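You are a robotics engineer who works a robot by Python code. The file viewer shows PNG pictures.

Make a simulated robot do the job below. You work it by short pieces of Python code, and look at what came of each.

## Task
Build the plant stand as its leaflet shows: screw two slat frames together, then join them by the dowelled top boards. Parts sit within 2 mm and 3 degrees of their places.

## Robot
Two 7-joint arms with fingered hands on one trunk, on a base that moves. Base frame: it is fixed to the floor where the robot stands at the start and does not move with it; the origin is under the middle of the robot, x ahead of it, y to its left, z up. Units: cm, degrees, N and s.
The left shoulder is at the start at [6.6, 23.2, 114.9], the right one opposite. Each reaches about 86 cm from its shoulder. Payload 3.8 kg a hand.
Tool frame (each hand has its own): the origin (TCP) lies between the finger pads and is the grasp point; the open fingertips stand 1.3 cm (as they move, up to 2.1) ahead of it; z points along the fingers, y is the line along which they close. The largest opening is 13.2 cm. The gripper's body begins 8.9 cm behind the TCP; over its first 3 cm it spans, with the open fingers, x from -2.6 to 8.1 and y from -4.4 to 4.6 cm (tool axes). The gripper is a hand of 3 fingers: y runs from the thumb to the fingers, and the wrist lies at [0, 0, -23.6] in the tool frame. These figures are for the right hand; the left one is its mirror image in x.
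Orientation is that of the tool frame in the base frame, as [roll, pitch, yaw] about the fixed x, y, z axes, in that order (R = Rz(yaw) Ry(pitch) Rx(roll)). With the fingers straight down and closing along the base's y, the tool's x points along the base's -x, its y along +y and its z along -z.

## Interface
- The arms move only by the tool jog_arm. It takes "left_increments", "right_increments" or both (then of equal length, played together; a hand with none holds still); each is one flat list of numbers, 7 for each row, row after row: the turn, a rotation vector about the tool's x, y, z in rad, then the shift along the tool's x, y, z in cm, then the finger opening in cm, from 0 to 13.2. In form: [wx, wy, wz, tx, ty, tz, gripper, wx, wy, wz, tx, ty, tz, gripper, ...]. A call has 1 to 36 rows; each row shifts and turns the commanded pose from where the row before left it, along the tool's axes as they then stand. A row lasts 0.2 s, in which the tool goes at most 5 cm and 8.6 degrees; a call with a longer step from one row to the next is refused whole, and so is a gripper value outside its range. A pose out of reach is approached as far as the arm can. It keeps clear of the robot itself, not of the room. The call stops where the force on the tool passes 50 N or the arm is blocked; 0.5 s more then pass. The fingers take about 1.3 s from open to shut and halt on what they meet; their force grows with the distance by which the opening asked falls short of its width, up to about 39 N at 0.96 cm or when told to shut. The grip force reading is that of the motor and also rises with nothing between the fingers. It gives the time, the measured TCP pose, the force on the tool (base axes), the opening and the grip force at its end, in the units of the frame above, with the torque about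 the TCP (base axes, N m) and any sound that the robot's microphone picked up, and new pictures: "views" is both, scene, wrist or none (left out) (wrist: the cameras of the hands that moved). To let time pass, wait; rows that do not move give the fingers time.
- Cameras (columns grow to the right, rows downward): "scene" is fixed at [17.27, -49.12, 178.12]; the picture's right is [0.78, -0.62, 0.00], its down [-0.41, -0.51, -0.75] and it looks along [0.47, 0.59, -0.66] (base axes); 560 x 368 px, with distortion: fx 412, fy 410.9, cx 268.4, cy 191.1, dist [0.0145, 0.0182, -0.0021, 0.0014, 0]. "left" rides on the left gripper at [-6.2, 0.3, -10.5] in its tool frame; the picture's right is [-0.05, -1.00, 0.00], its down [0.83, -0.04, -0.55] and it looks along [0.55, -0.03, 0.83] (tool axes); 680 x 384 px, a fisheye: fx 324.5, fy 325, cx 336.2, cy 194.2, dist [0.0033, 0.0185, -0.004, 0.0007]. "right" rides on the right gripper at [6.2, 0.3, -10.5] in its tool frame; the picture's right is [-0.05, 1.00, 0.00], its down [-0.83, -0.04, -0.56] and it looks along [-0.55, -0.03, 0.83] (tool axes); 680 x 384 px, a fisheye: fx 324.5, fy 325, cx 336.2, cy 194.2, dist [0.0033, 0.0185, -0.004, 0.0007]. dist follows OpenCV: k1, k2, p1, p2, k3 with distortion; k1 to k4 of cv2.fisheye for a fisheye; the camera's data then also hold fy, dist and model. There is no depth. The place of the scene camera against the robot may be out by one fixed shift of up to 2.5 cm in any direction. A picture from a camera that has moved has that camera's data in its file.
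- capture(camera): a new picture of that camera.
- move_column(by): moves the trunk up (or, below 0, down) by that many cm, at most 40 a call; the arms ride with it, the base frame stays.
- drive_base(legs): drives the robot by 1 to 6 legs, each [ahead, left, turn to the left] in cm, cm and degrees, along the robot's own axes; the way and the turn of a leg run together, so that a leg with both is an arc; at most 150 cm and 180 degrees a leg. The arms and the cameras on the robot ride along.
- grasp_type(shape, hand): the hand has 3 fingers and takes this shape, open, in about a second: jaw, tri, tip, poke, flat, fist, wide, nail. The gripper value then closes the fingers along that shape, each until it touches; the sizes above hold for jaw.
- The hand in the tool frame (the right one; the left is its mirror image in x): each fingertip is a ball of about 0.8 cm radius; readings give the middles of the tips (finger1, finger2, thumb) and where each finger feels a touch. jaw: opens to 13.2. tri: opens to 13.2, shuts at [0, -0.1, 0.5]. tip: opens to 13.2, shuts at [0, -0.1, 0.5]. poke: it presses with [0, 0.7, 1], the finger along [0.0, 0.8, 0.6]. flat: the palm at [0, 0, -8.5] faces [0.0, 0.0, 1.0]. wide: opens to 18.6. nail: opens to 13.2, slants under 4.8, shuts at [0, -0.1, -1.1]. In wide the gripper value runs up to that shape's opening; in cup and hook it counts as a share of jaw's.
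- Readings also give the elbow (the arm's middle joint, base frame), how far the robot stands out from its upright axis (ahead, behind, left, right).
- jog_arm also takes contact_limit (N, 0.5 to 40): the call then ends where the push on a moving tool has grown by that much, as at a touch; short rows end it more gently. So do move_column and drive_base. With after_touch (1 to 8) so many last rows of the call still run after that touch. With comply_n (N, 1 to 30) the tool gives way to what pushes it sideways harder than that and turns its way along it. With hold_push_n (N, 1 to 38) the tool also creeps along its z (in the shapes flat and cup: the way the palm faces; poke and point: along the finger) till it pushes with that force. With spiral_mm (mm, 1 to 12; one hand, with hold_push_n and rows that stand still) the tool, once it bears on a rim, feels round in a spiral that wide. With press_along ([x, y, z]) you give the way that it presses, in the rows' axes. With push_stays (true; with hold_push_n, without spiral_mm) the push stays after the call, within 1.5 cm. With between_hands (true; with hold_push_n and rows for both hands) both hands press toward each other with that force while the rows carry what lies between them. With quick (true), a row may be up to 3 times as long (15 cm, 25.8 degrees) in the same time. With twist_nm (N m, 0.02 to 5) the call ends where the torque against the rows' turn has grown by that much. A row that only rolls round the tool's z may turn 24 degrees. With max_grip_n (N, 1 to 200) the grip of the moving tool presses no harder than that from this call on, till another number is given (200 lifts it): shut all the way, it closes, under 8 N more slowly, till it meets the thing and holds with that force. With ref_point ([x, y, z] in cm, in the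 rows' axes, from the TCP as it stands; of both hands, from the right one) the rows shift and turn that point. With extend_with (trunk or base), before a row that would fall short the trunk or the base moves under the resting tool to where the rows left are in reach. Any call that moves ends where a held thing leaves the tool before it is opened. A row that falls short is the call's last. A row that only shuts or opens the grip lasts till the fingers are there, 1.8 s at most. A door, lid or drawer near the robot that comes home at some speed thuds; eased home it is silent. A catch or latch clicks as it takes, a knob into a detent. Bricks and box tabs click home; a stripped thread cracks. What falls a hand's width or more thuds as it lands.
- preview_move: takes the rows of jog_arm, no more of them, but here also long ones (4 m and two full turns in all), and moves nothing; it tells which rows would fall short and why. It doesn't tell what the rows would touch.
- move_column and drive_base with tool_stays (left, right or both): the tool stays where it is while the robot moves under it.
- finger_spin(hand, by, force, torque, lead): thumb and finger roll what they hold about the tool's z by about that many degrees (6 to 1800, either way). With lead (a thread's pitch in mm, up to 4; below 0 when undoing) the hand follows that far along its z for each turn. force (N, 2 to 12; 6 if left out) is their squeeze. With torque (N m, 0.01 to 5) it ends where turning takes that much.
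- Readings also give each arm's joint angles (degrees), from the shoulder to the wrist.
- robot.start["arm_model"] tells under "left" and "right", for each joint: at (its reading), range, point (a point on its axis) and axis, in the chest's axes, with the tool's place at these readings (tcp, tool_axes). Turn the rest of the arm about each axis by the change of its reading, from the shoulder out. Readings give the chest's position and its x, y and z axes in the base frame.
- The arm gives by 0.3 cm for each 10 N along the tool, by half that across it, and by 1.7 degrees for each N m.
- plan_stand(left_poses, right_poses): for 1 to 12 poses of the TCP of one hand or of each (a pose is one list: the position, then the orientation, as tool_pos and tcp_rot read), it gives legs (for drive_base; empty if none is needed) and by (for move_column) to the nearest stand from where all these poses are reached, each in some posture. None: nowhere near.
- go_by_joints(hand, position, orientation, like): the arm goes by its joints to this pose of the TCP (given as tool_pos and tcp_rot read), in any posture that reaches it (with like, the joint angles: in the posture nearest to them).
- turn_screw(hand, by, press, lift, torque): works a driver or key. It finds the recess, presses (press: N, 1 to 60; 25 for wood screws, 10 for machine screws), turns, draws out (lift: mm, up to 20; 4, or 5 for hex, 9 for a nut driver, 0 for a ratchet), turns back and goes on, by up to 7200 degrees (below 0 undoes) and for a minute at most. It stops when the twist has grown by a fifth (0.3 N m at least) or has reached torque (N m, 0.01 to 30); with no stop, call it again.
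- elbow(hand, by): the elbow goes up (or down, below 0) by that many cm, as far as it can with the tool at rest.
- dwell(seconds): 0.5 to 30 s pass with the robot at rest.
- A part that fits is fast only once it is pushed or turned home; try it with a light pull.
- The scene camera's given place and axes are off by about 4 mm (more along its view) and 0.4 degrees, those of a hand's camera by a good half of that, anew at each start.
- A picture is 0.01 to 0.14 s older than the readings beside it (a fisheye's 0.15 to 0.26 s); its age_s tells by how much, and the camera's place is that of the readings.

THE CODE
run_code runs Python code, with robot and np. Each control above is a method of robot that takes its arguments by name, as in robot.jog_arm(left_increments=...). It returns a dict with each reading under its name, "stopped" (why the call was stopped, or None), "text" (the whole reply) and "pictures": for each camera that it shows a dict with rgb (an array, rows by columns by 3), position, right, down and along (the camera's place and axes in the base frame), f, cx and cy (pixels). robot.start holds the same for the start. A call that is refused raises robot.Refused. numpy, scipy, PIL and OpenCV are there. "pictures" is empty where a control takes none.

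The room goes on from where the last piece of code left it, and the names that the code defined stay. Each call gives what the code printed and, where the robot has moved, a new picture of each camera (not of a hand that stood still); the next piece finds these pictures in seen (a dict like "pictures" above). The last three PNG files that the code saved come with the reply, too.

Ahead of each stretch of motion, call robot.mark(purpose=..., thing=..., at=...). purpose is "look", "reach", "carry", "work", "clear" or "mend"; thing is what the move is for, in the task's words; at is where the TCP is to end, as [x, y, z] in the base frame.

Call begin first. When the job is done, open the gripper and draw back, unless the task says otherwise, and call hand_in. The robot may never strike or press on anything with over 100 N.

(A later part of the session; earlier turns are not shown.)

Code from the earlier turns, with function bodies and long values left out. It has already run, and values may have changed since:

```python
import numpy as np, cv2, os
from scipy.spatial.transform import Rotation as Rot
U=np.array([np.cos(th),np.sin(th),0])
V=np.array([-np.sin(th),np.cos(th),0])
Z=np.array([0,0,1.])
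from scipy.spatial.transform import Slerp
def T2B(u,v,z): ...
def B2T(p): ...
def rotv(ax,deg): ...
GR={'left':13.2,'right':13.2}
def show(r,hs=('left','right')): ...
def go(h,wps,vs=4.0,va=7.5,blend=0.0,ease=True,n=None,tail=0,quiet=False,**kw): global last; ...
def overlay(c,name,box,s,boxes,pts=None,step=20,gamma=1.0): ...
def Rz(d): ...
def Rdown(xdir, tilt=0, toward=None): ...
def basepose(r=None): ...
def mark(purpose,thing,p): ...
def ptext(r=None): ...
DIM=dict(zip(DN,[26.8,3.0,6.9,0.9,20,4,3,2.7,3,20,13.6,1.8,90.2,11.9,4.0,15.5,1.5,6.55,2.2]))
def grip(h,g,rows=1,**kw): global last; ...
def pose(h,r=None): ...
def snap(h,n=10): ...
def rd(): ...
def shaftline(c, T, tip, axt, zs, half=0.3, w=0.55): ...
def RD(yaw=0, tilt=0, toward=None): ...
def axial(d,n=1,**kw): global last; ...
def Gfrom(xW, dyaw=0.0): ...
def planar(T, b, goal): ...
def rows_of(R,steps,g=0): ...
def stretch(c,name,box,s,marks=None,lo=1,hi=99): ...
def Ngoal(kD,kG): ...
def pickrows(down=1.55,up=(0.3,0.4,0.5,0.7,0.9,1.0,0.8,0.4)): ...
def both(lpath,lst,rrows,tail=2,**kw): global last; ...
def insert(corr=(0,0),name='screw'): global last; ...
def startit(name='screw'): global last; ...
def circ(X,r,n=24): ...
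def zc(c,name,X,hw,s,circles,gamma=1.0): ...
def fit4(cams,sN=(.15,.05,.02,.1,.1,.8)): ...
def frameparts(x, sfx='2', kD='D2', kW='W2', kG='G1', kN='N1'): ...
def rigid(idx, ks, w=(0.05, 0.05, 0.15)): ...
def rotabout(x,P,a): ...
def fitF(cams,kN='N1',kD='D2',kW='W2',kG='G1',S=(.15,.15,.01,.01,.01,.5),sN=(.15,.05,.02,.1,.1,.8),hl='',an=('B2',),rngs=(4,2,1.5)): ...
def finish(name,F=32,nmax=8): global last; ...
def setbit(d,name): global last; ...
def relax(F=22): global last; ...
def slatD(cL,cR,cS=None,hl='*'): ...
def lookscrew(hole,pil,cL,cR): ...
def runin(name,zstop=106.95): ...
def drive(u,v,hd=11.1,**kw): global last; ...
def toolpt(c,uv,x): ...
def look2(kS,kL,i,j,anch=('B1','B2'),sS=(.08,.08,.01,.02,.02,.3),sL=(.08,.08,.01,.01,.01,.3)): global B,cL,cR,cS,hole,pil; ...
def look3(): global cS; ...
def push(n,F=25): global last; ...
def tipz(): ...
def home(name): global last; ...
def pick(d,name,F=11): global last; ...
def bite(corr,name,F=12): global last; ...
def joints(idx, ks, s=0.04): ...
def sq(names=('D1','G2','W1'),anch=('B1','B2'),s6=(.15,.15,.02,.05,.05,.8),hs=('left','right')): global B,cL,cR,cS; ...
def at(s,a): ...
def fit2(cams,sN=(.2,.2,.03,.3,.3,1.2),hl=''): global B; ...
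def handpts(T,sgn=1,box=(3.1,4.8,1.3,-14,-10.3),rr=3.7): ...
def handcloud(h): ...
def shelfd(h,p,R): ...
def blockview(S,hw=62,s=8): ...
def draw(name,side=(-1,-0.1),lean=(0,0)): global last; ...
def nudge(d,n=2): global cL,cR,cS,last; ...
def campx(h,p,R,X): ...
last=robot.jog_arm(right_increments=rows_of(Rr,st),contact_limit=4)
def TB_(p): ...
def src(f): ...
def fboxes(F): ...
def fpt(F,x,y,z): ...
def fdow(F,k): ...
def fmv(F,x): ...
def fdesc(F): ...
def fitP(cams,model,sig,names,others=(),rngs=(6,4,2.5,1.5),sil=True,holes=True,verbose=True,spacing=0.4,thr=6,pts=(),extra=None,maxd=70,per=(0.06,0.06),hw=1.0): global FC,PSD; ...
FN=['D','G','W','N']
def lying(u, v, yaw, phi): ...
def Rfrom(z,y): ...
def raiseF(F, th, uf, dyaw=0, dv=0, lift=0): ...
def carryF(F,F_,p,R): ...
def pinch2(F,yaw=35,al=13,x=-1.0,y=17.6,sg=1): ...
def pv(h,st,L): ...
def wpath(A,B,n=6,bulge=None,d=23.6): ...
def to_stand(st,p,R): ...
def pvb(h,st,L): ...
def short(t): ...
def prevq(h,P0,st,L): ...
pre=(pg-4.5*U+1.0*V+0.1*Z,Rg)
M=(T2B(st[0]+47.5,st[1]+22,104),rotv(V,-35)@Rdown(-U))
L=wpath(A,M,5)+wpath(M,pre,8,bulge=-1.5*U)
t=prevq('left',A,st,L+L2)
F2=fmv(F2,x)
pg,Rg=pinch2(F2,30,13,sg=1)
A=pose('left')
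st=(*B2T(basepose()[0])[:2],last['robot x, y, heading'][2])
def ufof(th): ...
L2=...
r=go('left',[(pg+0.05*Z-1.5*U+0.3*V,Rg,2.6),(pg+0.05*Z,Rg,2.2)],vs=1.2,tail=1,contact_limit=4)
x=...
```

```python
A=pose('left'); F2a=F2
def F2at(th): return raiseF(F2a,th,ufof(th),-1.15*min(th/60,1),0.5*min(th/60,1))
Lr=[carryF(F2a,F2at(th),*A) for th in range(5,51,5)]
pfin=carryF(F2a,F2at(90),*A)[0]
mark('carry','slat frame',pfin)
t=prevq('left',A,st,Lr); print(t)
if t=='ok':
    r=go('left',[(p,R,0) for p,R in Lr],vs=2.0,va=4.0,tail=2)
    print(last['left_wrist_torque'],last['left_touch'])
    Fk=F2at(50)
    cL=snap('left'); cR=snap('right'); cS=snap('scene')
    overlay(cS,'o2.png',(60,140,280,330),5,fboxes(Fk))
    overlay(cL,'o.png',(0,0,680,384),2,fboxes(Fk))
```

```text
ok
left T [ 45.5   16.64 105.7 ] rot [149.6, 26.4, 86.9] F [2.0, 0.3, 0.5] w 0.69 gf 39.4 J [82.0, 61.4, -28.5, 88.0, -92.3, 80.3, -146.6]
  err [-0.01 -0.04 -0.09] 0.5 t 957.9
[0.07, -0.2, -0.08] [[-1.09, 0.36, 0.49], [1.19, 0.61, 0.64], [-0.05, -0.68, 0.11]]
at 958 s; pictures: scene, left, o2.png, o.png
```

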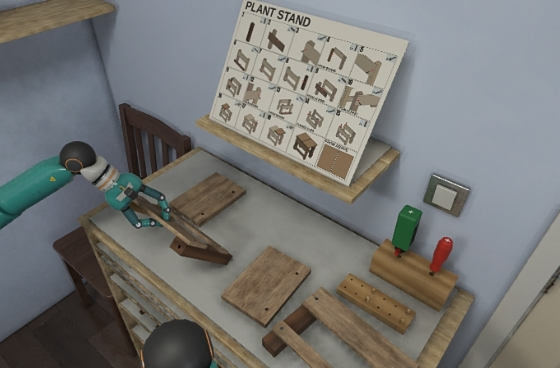

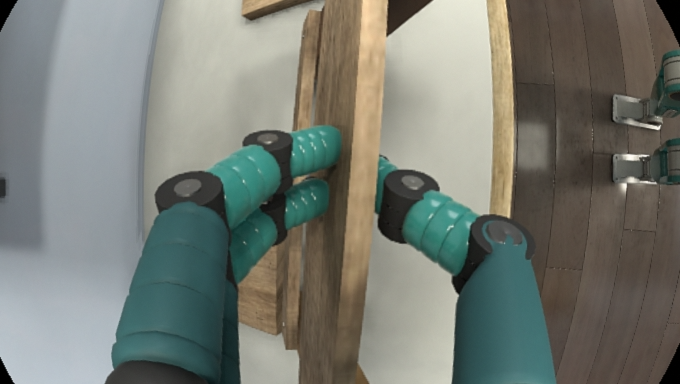

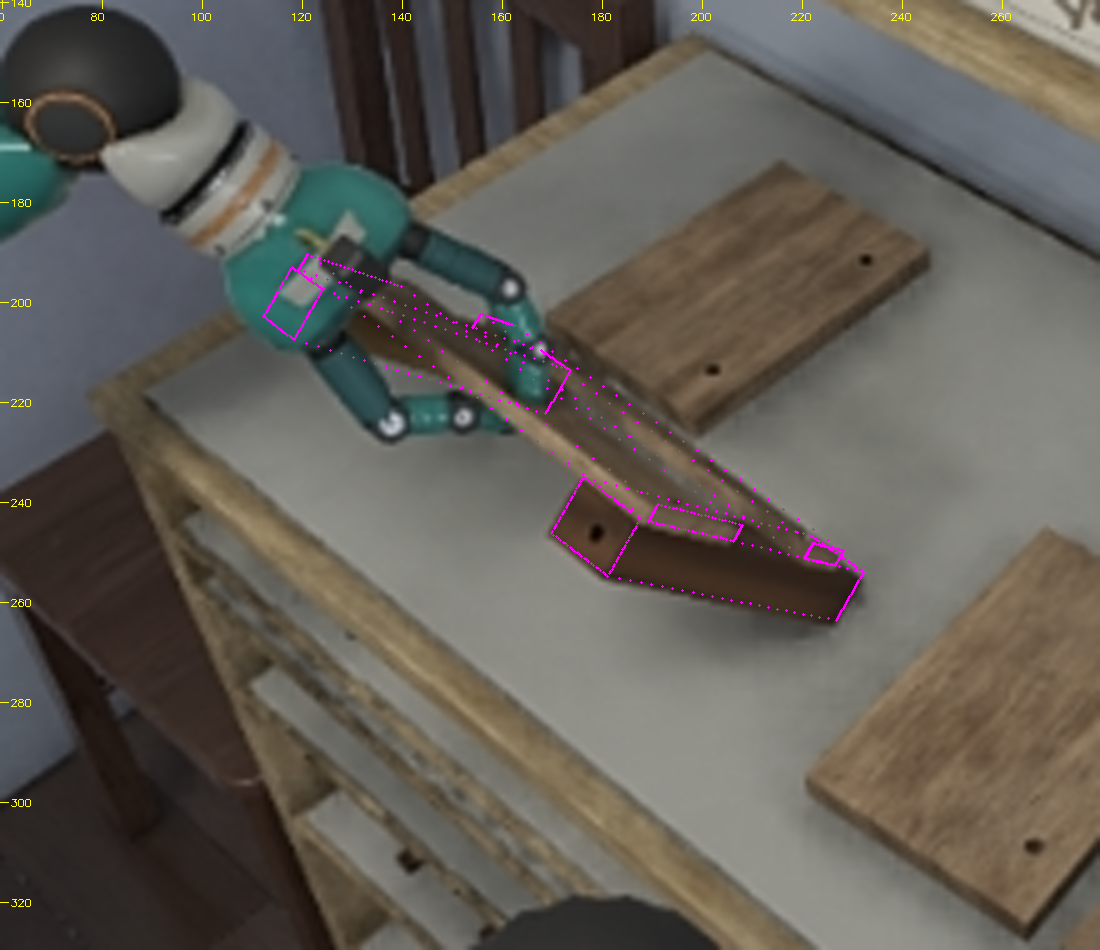

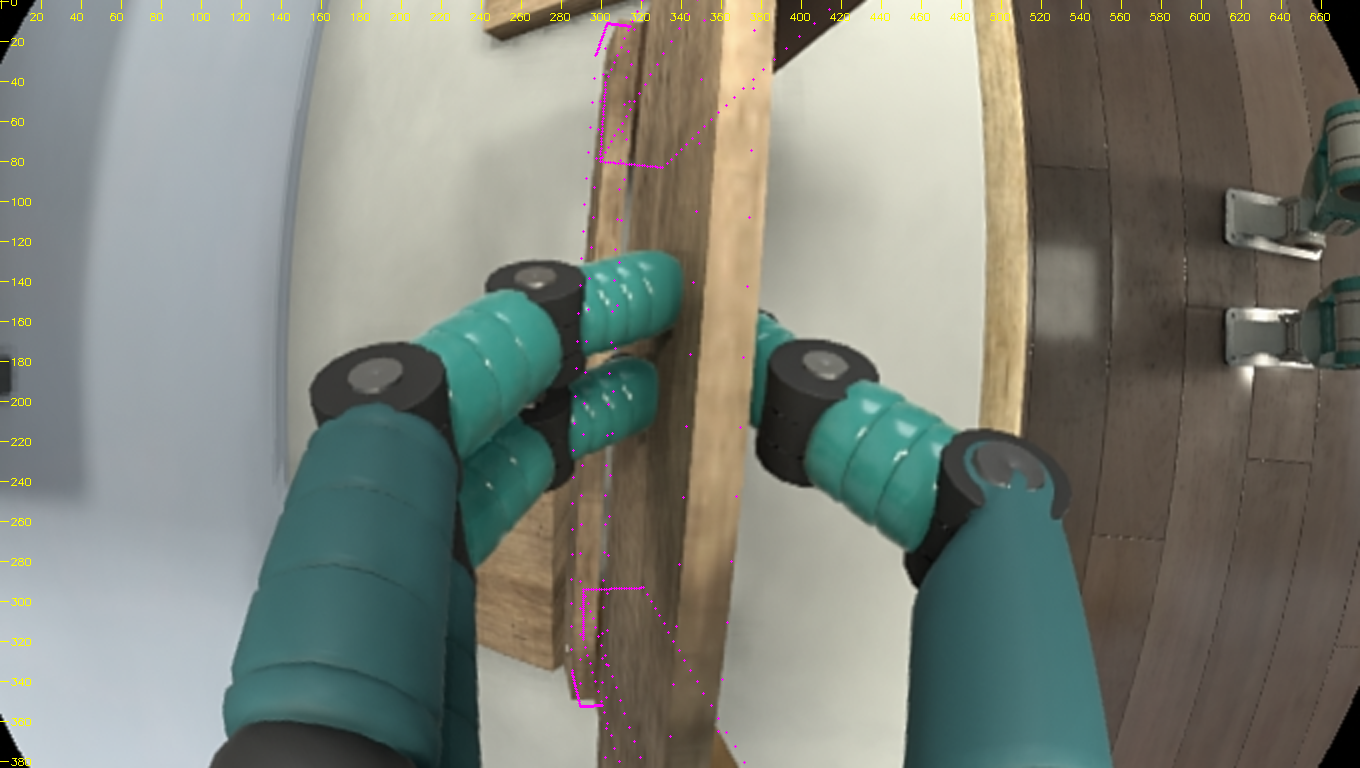

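```python
def drive(u,v,hd=11.1,**kw):
    global last
    b,Rb=basepose(); d=Rb.T@(T2B(u,v,0)-b); h=last['robot x, y, heading'][2]
    last=robot.drive_base(legs=[[float(d[0]),float(d[1]),float(hd-h) if abs(hd-h)>0.8 else 0.0]],**kw)
    print('base',B2T(basepose()[0]),last['robot x, y, heading'][2],last['stopped'] or ''); show(last); return last
def stnow(): return (*B2T(basepose()[0])[:2],last['robot x, y, heading'][2])
def snaps():
    global cL,cR,cS
    cL=snap('left'); cR=snap('right'); cS=snap('scene')
r=drive(1,-1,tool_stays='left')
snaps()
x=fitP([cL,cR,cS],lambda x:fboxes(fmv(Fk,x)),[.4,.4,.2,1,1.5,1.5,.1],FN)
Fk=fmv(Fk,x); print(fdesc(Fk))
overlay(FC[2],'o2.png',(60,140,280,330),5,fboxes(Fk))
overlay(FC[1],'o.png',(0,100,400,384),3,fboxes(Fk))
```

```text
base [ 1.23 -1.23  0.  ] 10.7 
left T [ 45.53  16.73 105.86] rot [149.5, 26.6, 87.0] F [-0.6, -0.3, 2.1] w 0.72 gf 38.9 J [60.1, 82.7, -10.6, 130.5, -83.0, 73.7, -122.9]
right T [ 37.12 -28.23 112.84] rot [-179.7, 0.1, -78.6] F [-1.0, -0.4, 0.0] w 8.92 gf 0.2 J [120.9, 91.7, -62.3, 119.0, -56.9, 107.3, 61.4]
fit [('left', 158, 0.21, 0.94), ('right', 184, 0.13, 0.96), ('scene', 241, 0.13, 0.85)] holes []
 x [-0.07 -0.12 -0.02 -0.03  0.81 -1.49  0.01] sd [0.04 0.06 0.05 0.13 0.06 0.09 0.1 ] cam [-0.12 -0.04  0.03  0.    0.02  0.    0.02 -0.    0.    0.    0.01 -0.03 -0.02  0.01 -0.01 -0.01 -0.02 -0.  ]
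feet [55.13 17.35 91.13]  fx [0.02, 1.0, -0.0] fy [-0.633, 0.013, 0.774] fz [0.774, -0.015, 0.633] rack 0.83
at 962 s; pictures: scene, right, o2.png, o.png
```

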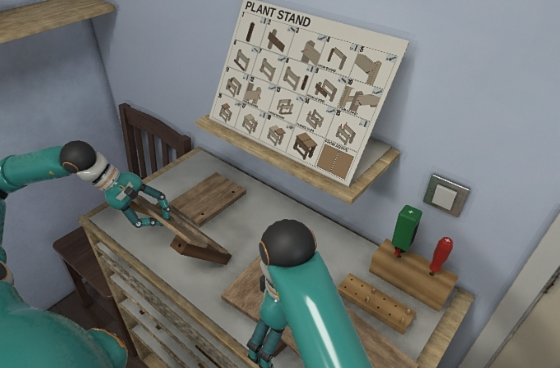

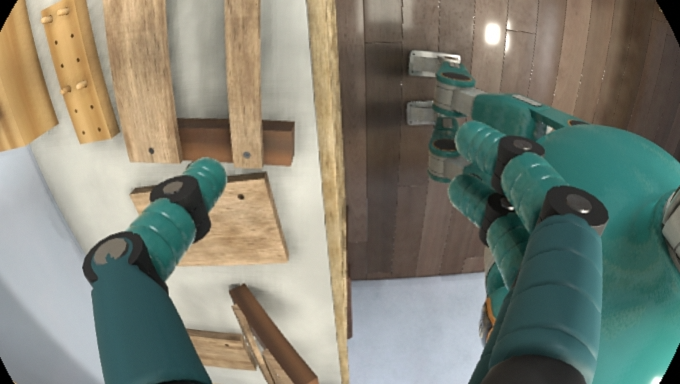

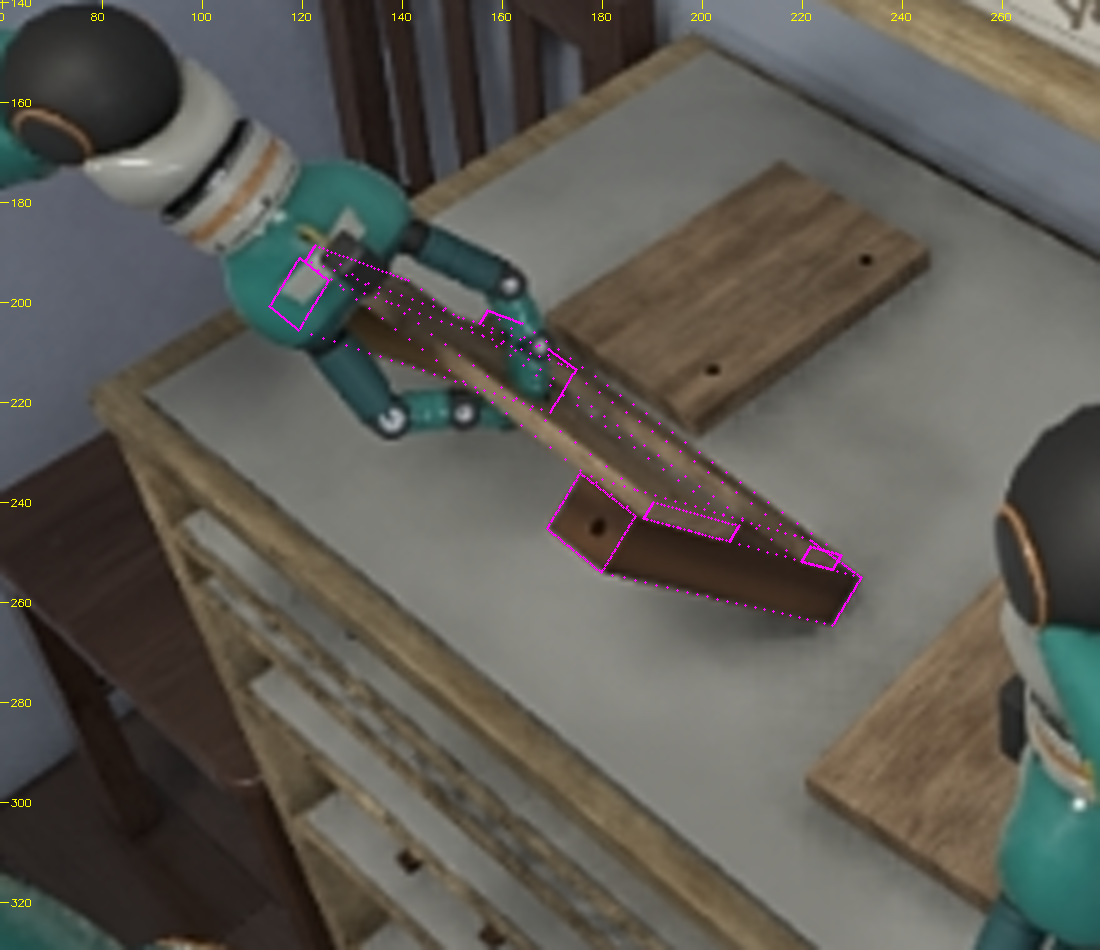

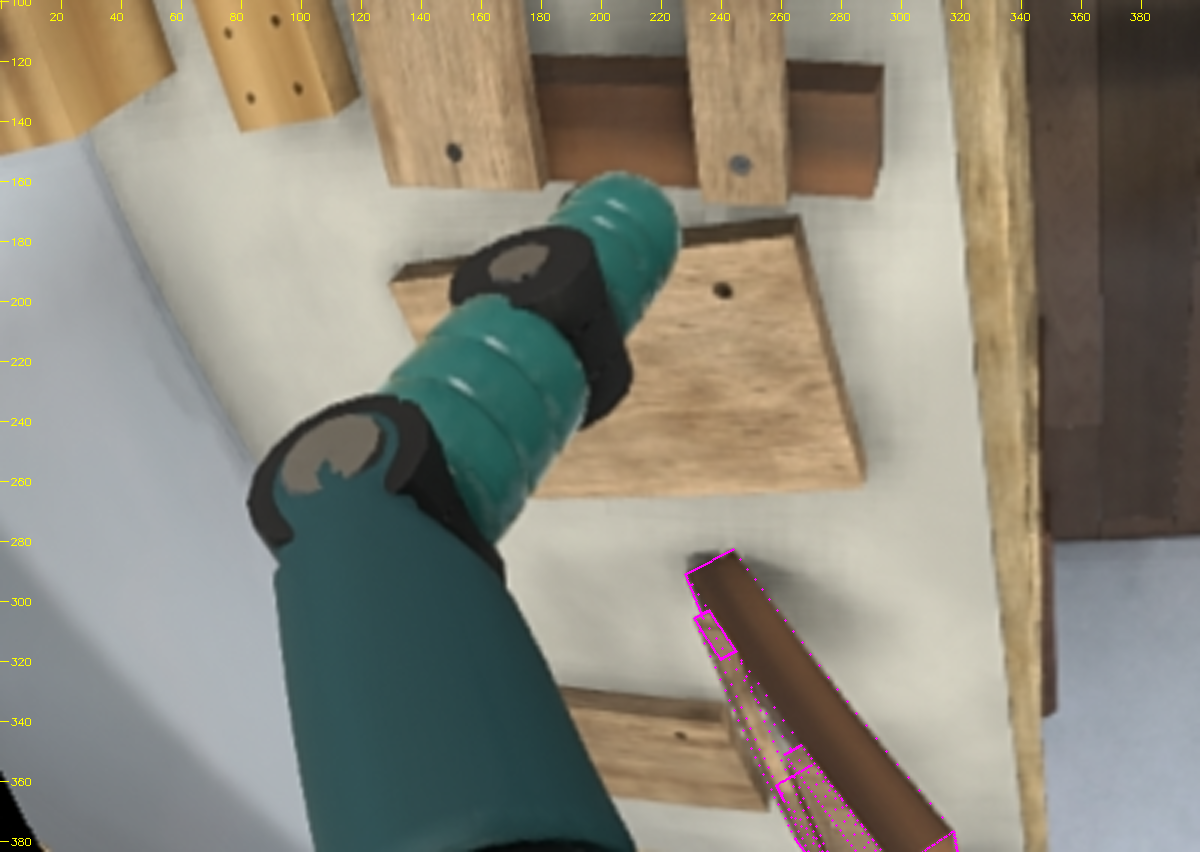

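```python
def standF(u,v,side,phi=0,z=None):
    # side=+1: slats face +u
    return (T2B(u,v,DIM['ZT'] if z is None else z),np.array([side*V,Z,side*U]).T,phi)
def interpF(Fa,Fb,t):
    R=Slerp([0,1],Rot.from_matrix([Fa[1],Fb[1]]))(t).as_matrix()
    ea=Fa[0]-Fa[1][:,2]*1.48; eb=Fb[0]-Fb[1][:,2]*1.48
    return (ea+t*(eb-ea)+R[:,2]*1.48,R,Fa[2])
Fg=standF(55.5,17.6,1,Fk[2],z=DIM['ZT']+0.05)
A=pose('left'); st=stnow()
Lr=[carryF(Fk,interpF(Fk,Fg,t),*A) for t in np.linspace(0,1,9)[1:]]
print([round(shelfd('left',*q),1) for q in Lr],B2T(Lr[-1][0]))
t=prevq('left',A,st,Lr); print(t)
if t=='ok':
    r=go('left',[(p,R,0) for p,R in Lr],vs=2.0,va=4.0,tail=2)
    print(last['left_wrist_torque'],last['left_touch'])
    snaps()
    x=fitP([cL,cR,cS],lambda x:fboxes(fmv(Fg,x)),[.4,.4,.2,1,1.5,1.5,.3],FN)
    Fk=fmv(Fg,x); print(fdesc(Fk))
    overlay(FC[2],'o2.png',(110,100,300,310),5,fboxes(Fk))
    overlay(FC[0],'o.png',(0,0,680,384),2,fboxes(Fk))
```

```text
[18.5, 16.3, 14.0, 11.7, 9.4, 7.1, 4.9, 2.7] [ 57.43  16.74 107.7 ]
ok
left T [ 57.43  16.77 107.56] rot [-165.7, 28.1, 109.8] F [0.1, -0.2, -4.8] w 0.73 gf 39.4 J [99.3, 57.0, -43.1, 65.0, -68.1, 107.0, -134.8]
  err [ 0.03  0.03 -0.14] 0.47 t 965.6
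[-0.03, -0.15, 0.03] [[-1.13, 0.38, 0.58], [1.19, 0.59, 0.45], [-0.05, -0.47, 0.22]]
fit [('left', 56, 0.4, 0.75), ('right', 78, 0.53, 0.69), ('scene', 296, 0.59, 0.62)] holes []
 x [-1.08  0.37 -0.33 -0.49  3.29 -1.1  -0.53] sd [0.05 0.08 0.07 0.17 0.12 0.08 0.23] cam [ 0.09  0.02  0.04 -0.01  0.08 -0.04 -0.05  0.01 -0.03 -0.03 -0.06  0.03  0.01 -0.01  0.01  0.01  0.02 -0.  ]
feet [54.42 17.97 89.92]  fx [0.019, 1.0, -0.009] fy [0.058, 0.008, 0.998] fz [0.998, -0.019, -0.057] rack 0.29
at 966 s; pictures: scene, left, o2.png, o.png
```

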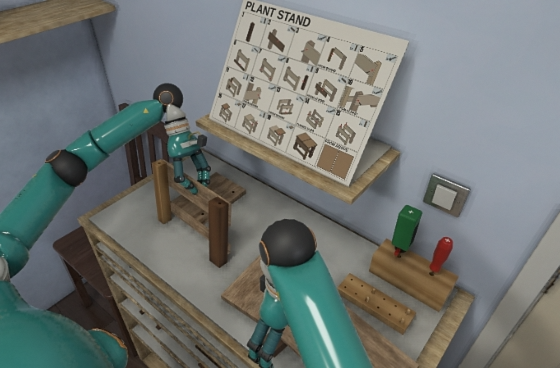

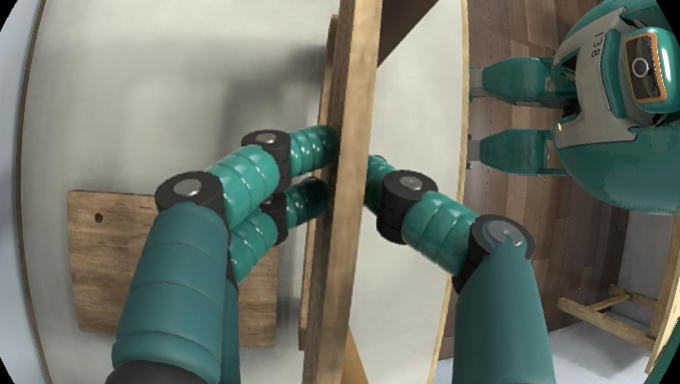

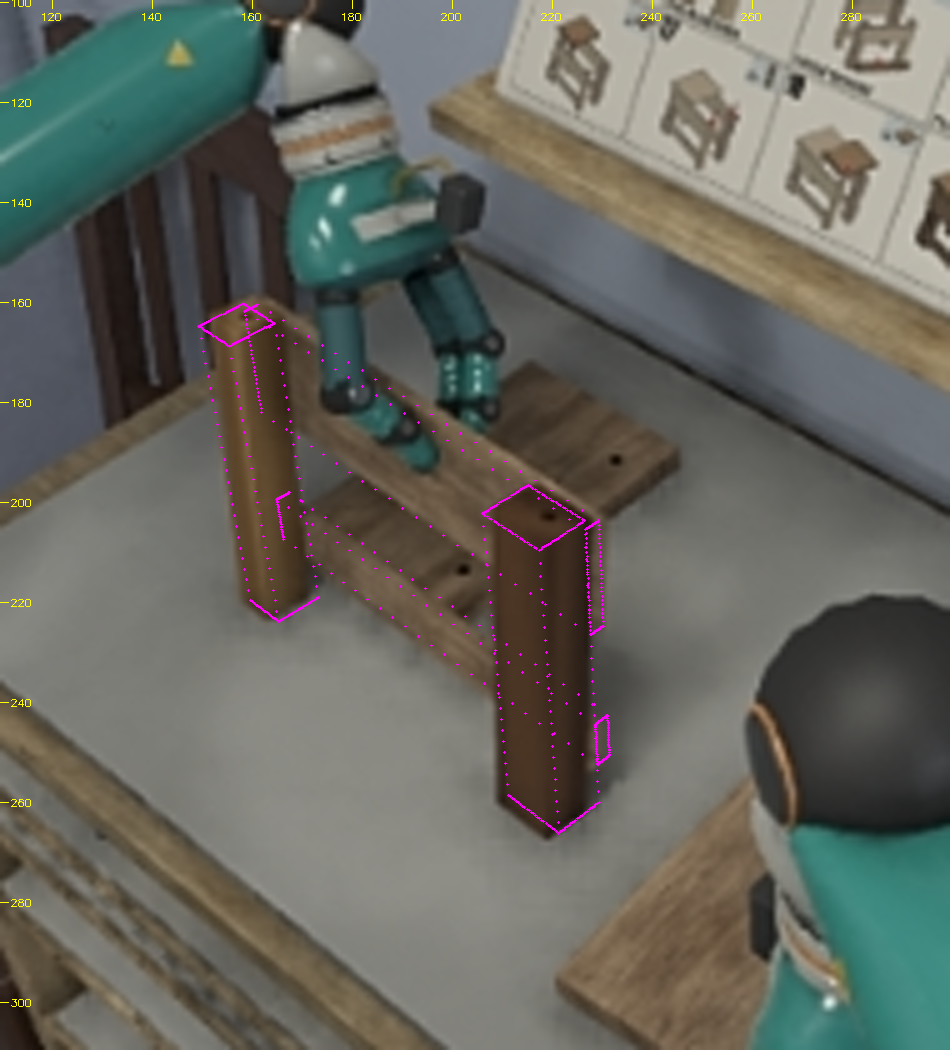

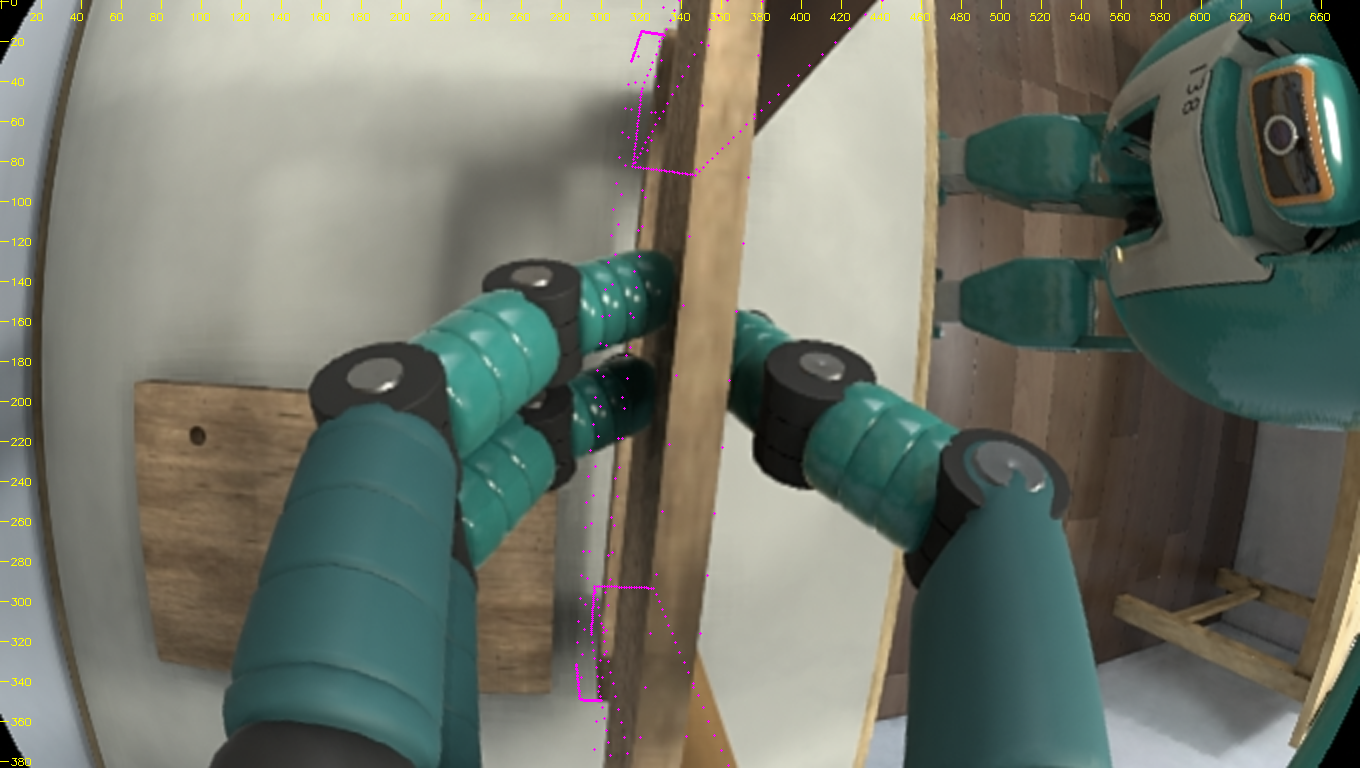

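```python
def rotF(F,piv,ax,deg):
    Q=rotv(ax,deg); return (piv+Q@(F[0]-piv),Q@F[1],F[2])
A=pose('left')
for a in (5,6.5,8):
    F0=rotF(Fg,A[0],V,a)
    x=fitP([cL,cR,cS],lambda x:fboxes(fmv(F0,x)),[.4,.4,.3,1,1.5,1.5,.2],FN)
    print(a,fdesc(fmv(F0,x)))
    if a==6.5: Fk=fmv(F0,x); FCk=FC
overlay(FCk[2],'o2.png',(110,100,300,310),5,fboxes(Fk))
overlay(FCk[0],'o.png',(0,0,680,384),2,fboxes(Fk))
```

```text
fit [('left', 162, 0.16, 0.98), ('right', 141, 0.11, 0.94), ('scene', 349, 0.17, 0.94)] holes []
 x [-0.54  0.14 -0.01  0.03  1.96 -1.64 -0.02] sd [0.04 0.05 0.05 0.11 0.07 0.05 0.15] cam [-0.03 -0.04 -0.01 -0.    0.02  0.01 -0.   -0.01  0.01  0.01  0.01 -0.   -0.01 -0.   -0.    0.01 -0.01 -0.  ]
5 feet [53.46 17.74 90.49]  fx [0.029, 1.0, 0.0] fy [0.121, -0.004, 0.993] fz [0.992, -0.028, -0.121] rack 0.80
fit [('left', 162, 0.16, 0.98), ('right', 141, 0.11, 0.94), ('scene', 350, 0.17, 0.94)] holes []
 x [-0.1   0.13 -0.1   0.01  0.47 -1.64 -0.02] sd [0.04 0.05 0.05 0.11 0.07 0.05 0.15] cam [-0.02 -0.05 -0.01 -0.    0.02  0.01 -0.   -0.01  0.01  0.01  0.01 -0.   -0.01 -0.   -0.    0.01 -0.01 -0.  ]
6.5 feet [53.45 17.73 90.49]  fx [0.029, 1.0, 0.0] fy [0.121, -0.004, 0.993] fz [0.992, -0.028, -0.121] rack 0.81
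fit [('left', 161, 0.16, 0.98), ('right', 141, 0.12, 0.94), ('scene', 350, 0.17, 0.94)] holes []
 x [ 0.33  0.13 -0.2  -0.01 -1.02 -1.64 -0.01] sd [0.04 0.05 0.05 0.11 0.07 0.05 0.15] cam [-0.02 -0.05 -0.01 -0.    0.03  0.01  0.   -0.01  0.01  0.01  0.02 -0.   -0.01 -0.   -0.    0.01 -0.01 -0.  ]
8 feet [53.44 17.73 90.5 ]  fx [0.029, 1.0, 0.0] fy [0.121, -0.004, 0.993] fz [0.992, -0.028, -0.121] rack 0.81
at 966 s; pictures: o2.png, o.png
```

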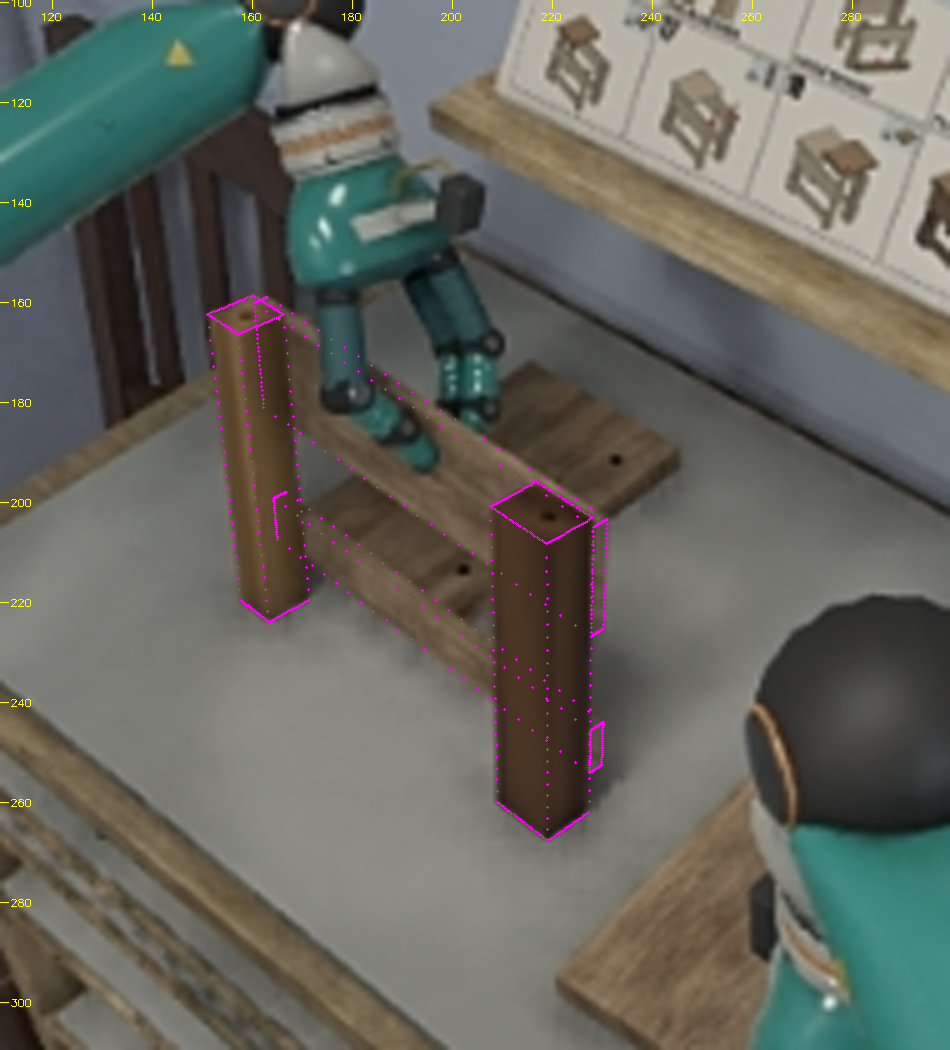

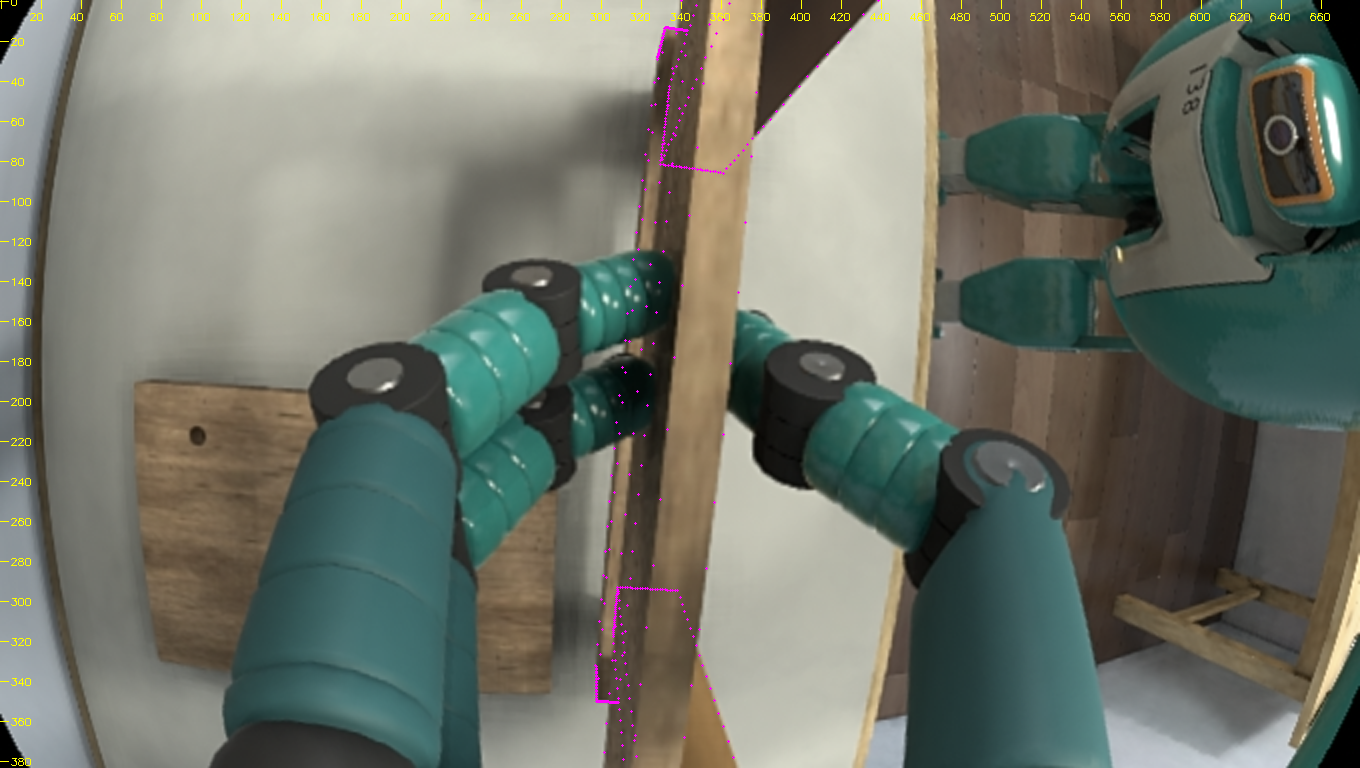

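```python
Fg=standF(55.5,17.7,1,0.82,z=DIM['ZT']+0.3)
p1,R1=carryF(Fk,Fg,*A); print(B2T(p1))
r=go('left',[(p1,R1,0)],vs=1.0,va=3.0,quiet=True)
r=go('left',[(p1-0.9*Z,R1,0)],vs=0.25,ease=False,tail=2,contact_limit=8)
print(last['left_wrist_torque'],last['left_touch'],last.get('left_mean force'))
snaps(); Fg=standF(55.5,17.7,1,0.82)
x=fitP([cL,cR,cS],lambda x:fboxes(fmv(Fg,x)),[.4,.4,.1,.3,1.5,1.5,.3],FN)
Fk=fmv(Fg,x); print(fdesc(Fk))
overlay(FC[2],'o2.png',(110,100,300,310),5,fboxes(Fk))
overlay(FC[0],'o.png',(0,0,680,384),2,fboxes(Fk))
```

```text
[ 57.43  16.85 107.95]
STOPPED stopped in row 6 (left hand): the force on the tool changed by as much as was asked; the commanded pose now lies on the row's line, as far along as the tool got
left T [ 57.42  16.89 107.66] rot [-173.5, 29.8, 107.8] F [-0.6, -0.6, -0.4] w 0.78 gf 39.0 J [96.0, 61.3, -40.7, 74.6, -69.9, 100.3, -132.8]
  err [-0.   -0.02  0.58] 0.54 t 968.9
[0.01, -0.1, -0.02] [[-1.08, 0.47, 0.55], [1.23, 0.58, 0.48], [-0.1, -0.37, 0.24]] [0.52, -0.55, 6.95]
fit [('left', 180, 0.21, 0.89), ('right', 133, 0.2, 0.9), ('scene', 338, 0.15, 0.97)] holes []
 x [-0.41 -0.03  0.05 -0.08  1.57 -1.01  0.07] sd [0.04 0.06 0.05 0.13 0.07 0.05 0.18] cam [-0.05 -0.03 -0.01 -0.02 -0.   -0.01  0.01 -0.01  0.02  0.02  0.01  0.01 -0.01  0.   -0.   -0.   -0.01 -0.  ]
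feet [55.09 17.67 90.26]  fx [0.018, 1.0, -0.002] fy [0.027, 0.001, 1.0] fz [0.999, -0.018, -0.027] rack 0.89
at 969 s; pictures: scene, left, o2.png, o.png
```

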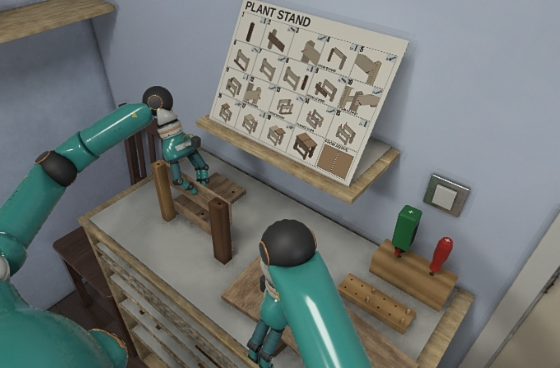

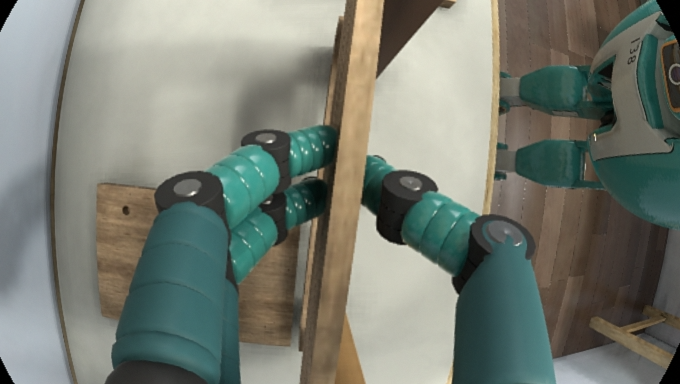

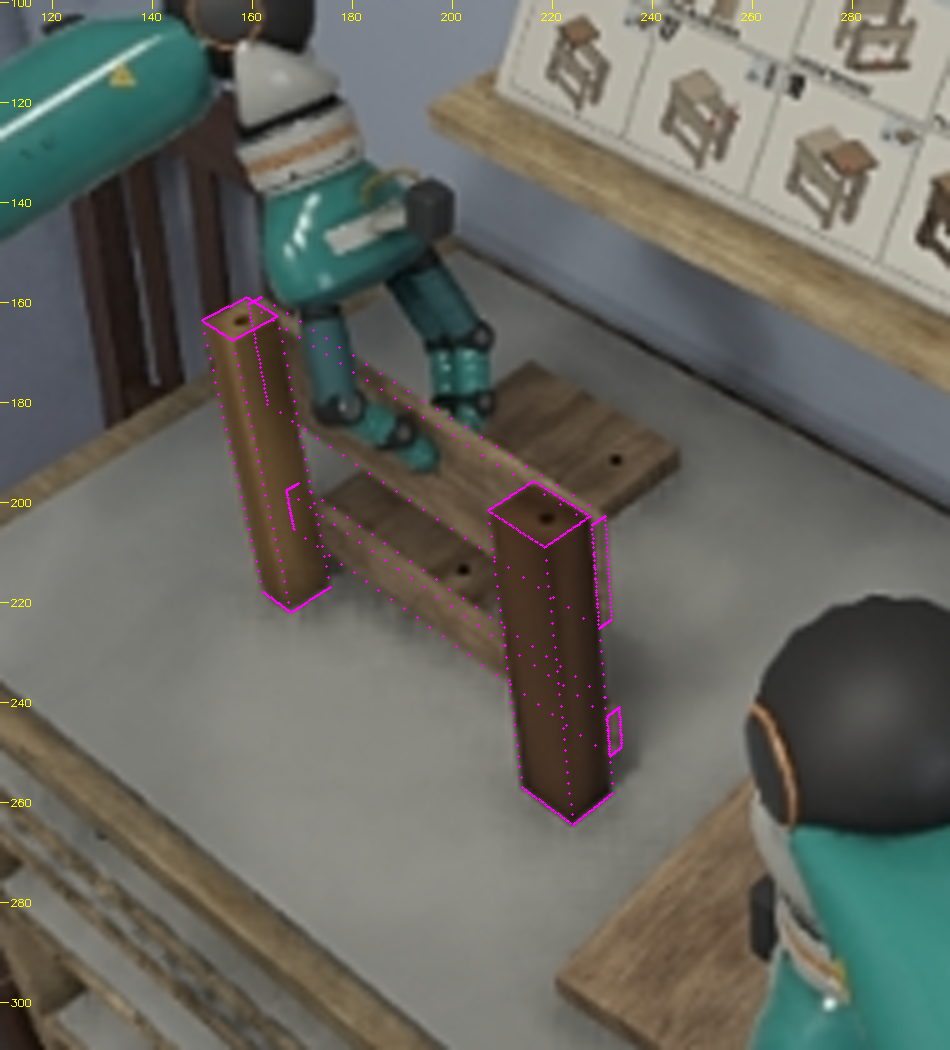

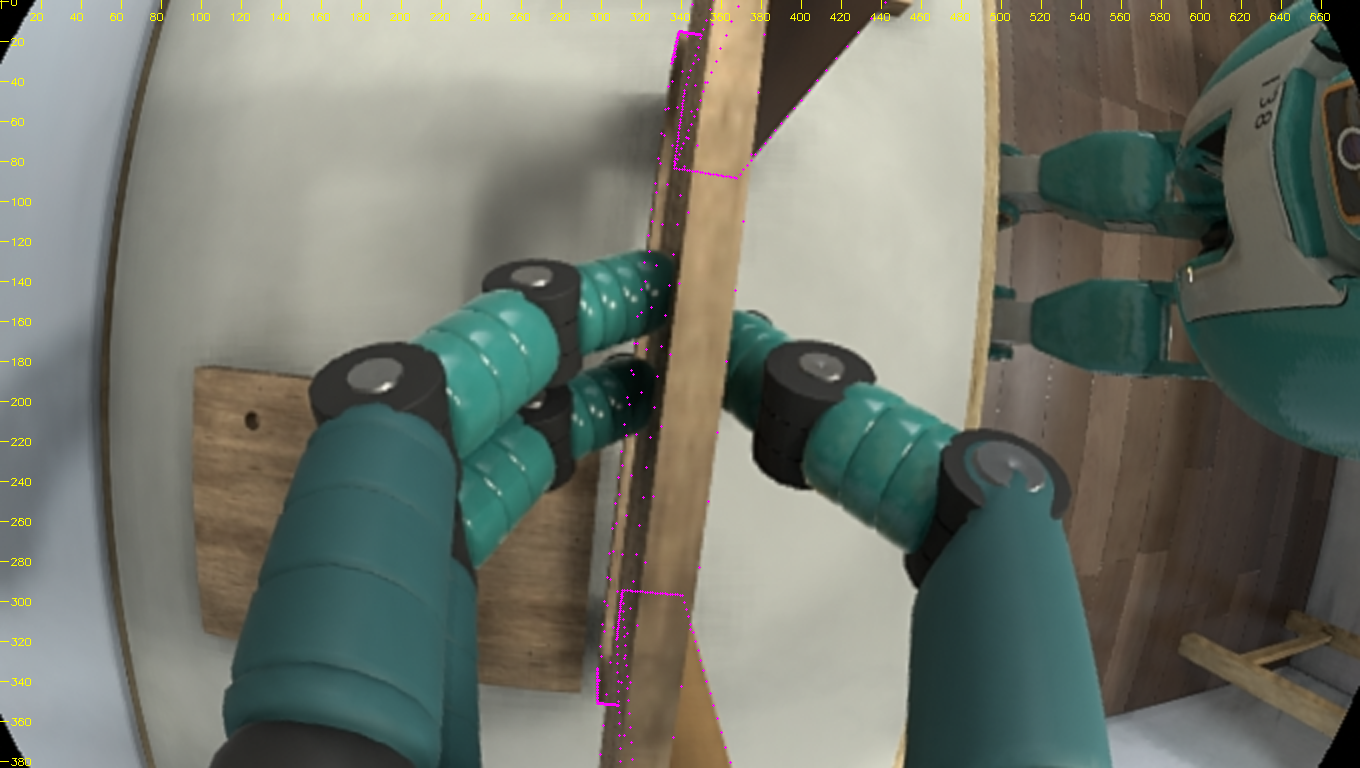

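```python
def pushrows(h,steps,F,along=(0,0,-1),g=None,**kw):
    global last
    p,R=pose(h); g=GR[h] if g is None else g; rows=[]
    for d in steps: rows+=[0,0,0]+[float(a) for a in R.T@T2B(*d)]+[float(g)]
    last=robot.jog_arm(**{h+'_increments':rows},hold_push_n=F,press_along=[float(a) for a in R.T@T2B(*along)],**kw)
    print('t',last['time_s'],'T',B2T(pose(h)[0]),'F',B2T(np.array(last[h+'_force'])),'mean',B2T(np.array(last.get(h+'_mean force',[0,0,0]))),'M',last[h+'_wrist_torque'],last['stopped'] or ''); ptext()
    return last
def fitstand(F,sig=(.2,.2,.03,.1,1,.7,.5),others=(),rngs=(3,2,1.5),show_=True):
    snaps(); x=fitP([cL,cR,cS],lambda x:fboxes(fmv(F,x)),sig,FN,others=others,rngs=rngs); F=fmv(F,x); print(fdesc(F),'top',B2T(fpt(F,0,DIM['Ll'],0))); return F
mark('work','slat frame',pose('left')[0]-0.47*U-0.3*V)
print(B2T(pose('left')[0]))
pushrows('left',[(0,0,0),(-0.15,0,0),(-0.16,0,0),(-0.16,0,0),(0,0,0),(0,-0.15,0),(0,-0.15,0),(0,0,0),(0,0,0)],26,push_stays=True)
Fk=fitstand(standF(55.09,17.67,1,0.85)[:1]+(Rz(-1)@standF(0,0,1)[1],0.85))
```

```text
[ 57.43  16.84 107.63]
t 970.9 T [ 56.88  16.77 107.49] F [ 2.61  6.01 24.6 ] mean [ 2.17  5.24 24.22] M [0.03, -0.17, -0.03] 
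left_touch: [[-1.09, 0.43, 0.41], [1.14, 0.56, 0.49], [-0.11, -0.38, 0.24]]
stops so far: 1, the hardest at 83 N
fit [('left', 173, 0.17, 0.92), ('right', 134, 0.19, 0.93), ('scene', 333, 0.13, 0.96)] holes []
 x [-0.02  0.04 -0.   -0.01  0.03  0.02 -0.24] sd [0.04 0.05 0.03 0.08 0.06 0.05 0.18] cam [-0.11 -0.09 -0.03  0.01  0.   -0.01  0.05  0.01  0.01 -0.    0.03 -0.03 -0.02  0.   -0.    0.   -0.02 -0.  ]
feet [55.07 17.71 90.2 ]  fx [0.017, 1.0, -0.0] fy [0.001, 0.0, 1.0] fz [1.0, -0.017, -0.001] rack 0.61 top [ 55.08  17.92 110.17]
at 971 s; pictures: scene, left
```

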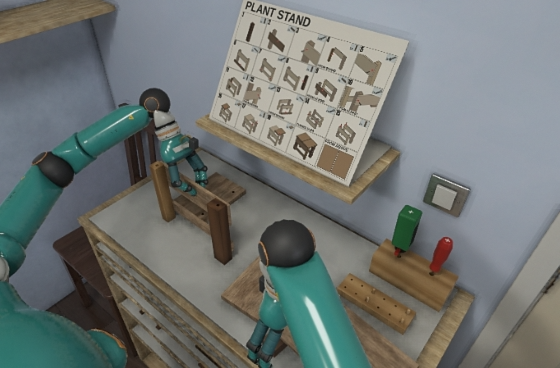

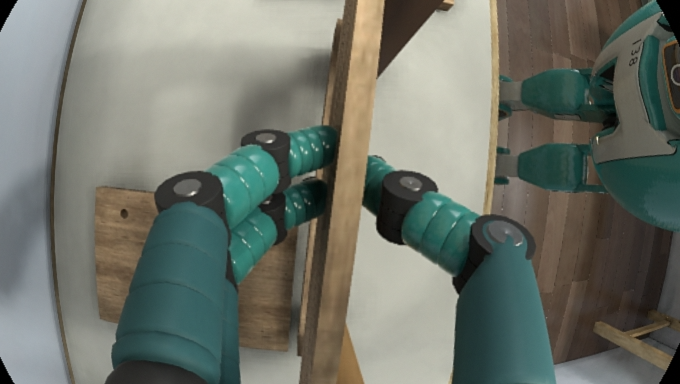

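```python
pushrows('left',[(0,-0.15,0)]*3+[(0,0,0)]*2,28,push_stays=True)
Fk=fitstand(Fk)
```

```text
t 972.0 T [ 56.95  16.62 107.34] F [ 2.63 10.8  25.1 ] mean [ 2.02 10.85 24.95] M [-0.01, -0.14, -0.02] 
left_touch: [[-1.09, 0.37, 0.43], [1.22, 0.58, 0.39], [-0.09, -0.35, 0.11]]
stops so far: 1, the hardest at 83 N
fit [('left', 173, 0.18, 0.92), ('right', 131, 0.17, 0.95), ('scene', 327, 0.14, 0.96)] holes []
 x [ 0.02 -0.04 -0.    0.01  0.02  0.03 -0.17] sd [0.04 0.05 0.03 0.08 0.07 0.05 0.18] cam [-0.06 -0.08 -0.01  0.01  0.02 -0.01  0.02  0.01  0.01 -0.    0.02 -0.02 -0.02 -0.   -0.    0.   -0.01 -0.  ]
feet [55.09 17.67 90.2 ]  fx [0.016, 1.0, 0.0] fy [0.001, -0.0, 1.0] fz [1.0, -0.016, -0.001] rack 0.44 top [ 55.11  17.82 110.17]
at 972 s; pictures: scene
```

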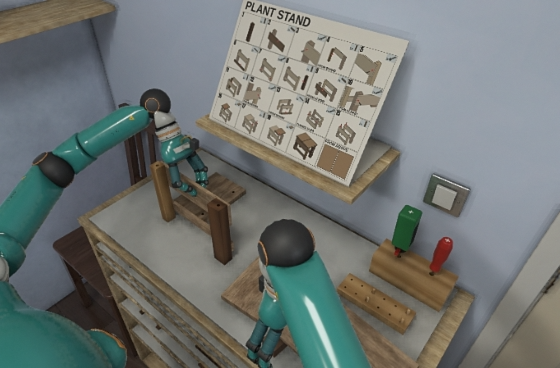

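```python
SQ=[(cL,cR,cS)]
pushrows('left',[(0,-0.1,0)]*3+[(0,0,0)]*2,30,push_stays=True)
Fk=fitstand(Fk,sig=(.2,.2,.03,.05,1,.7,1.5)); SQ.append((cL,cR,cS))
```

```text
t 973.4 T [ 56.99  16.05 107.05] F [ 1.2   5.57 27.3 ] mean [ 1.96  6.91 26.71] M [-0.03, -0.15, 0.04] 
left_touch: [[-1.18, 0.38, 0.42], [1.23, 0.57, 0.48], [-0.09, -0.43, 0.22]]
stops so far: 1, the hardest at 83 N
fit [('left', 170, 0.19, 0.92), ('right', 140, 0.17, 0.94), ('scene', 327, 0.15, 0.98)] holes []
 x [-0.09 -0.41 -0.    0.    0.39  0.11 -0.06] sd [0.04 0.05 0.03 0.05 0.07 0.05 0.18] cam [-0.04 -0.02 -0.01 -0.02  0.03  0.01  0.01  0.    0.01  0.01  0.02 -0.01 -0.01 -0.   -0.    0.01 -0.01 -0.  ]
feet [55.   17.26 90.2 ]  fx [0.015, 1.0, 0.0] fy [0.008, -0.0, 1.0] fz [1.0, -0.015, -0.008] rack 0.38 top [ 55.16  17.39 110.16]
at 973 s; pictures: scene, left
```

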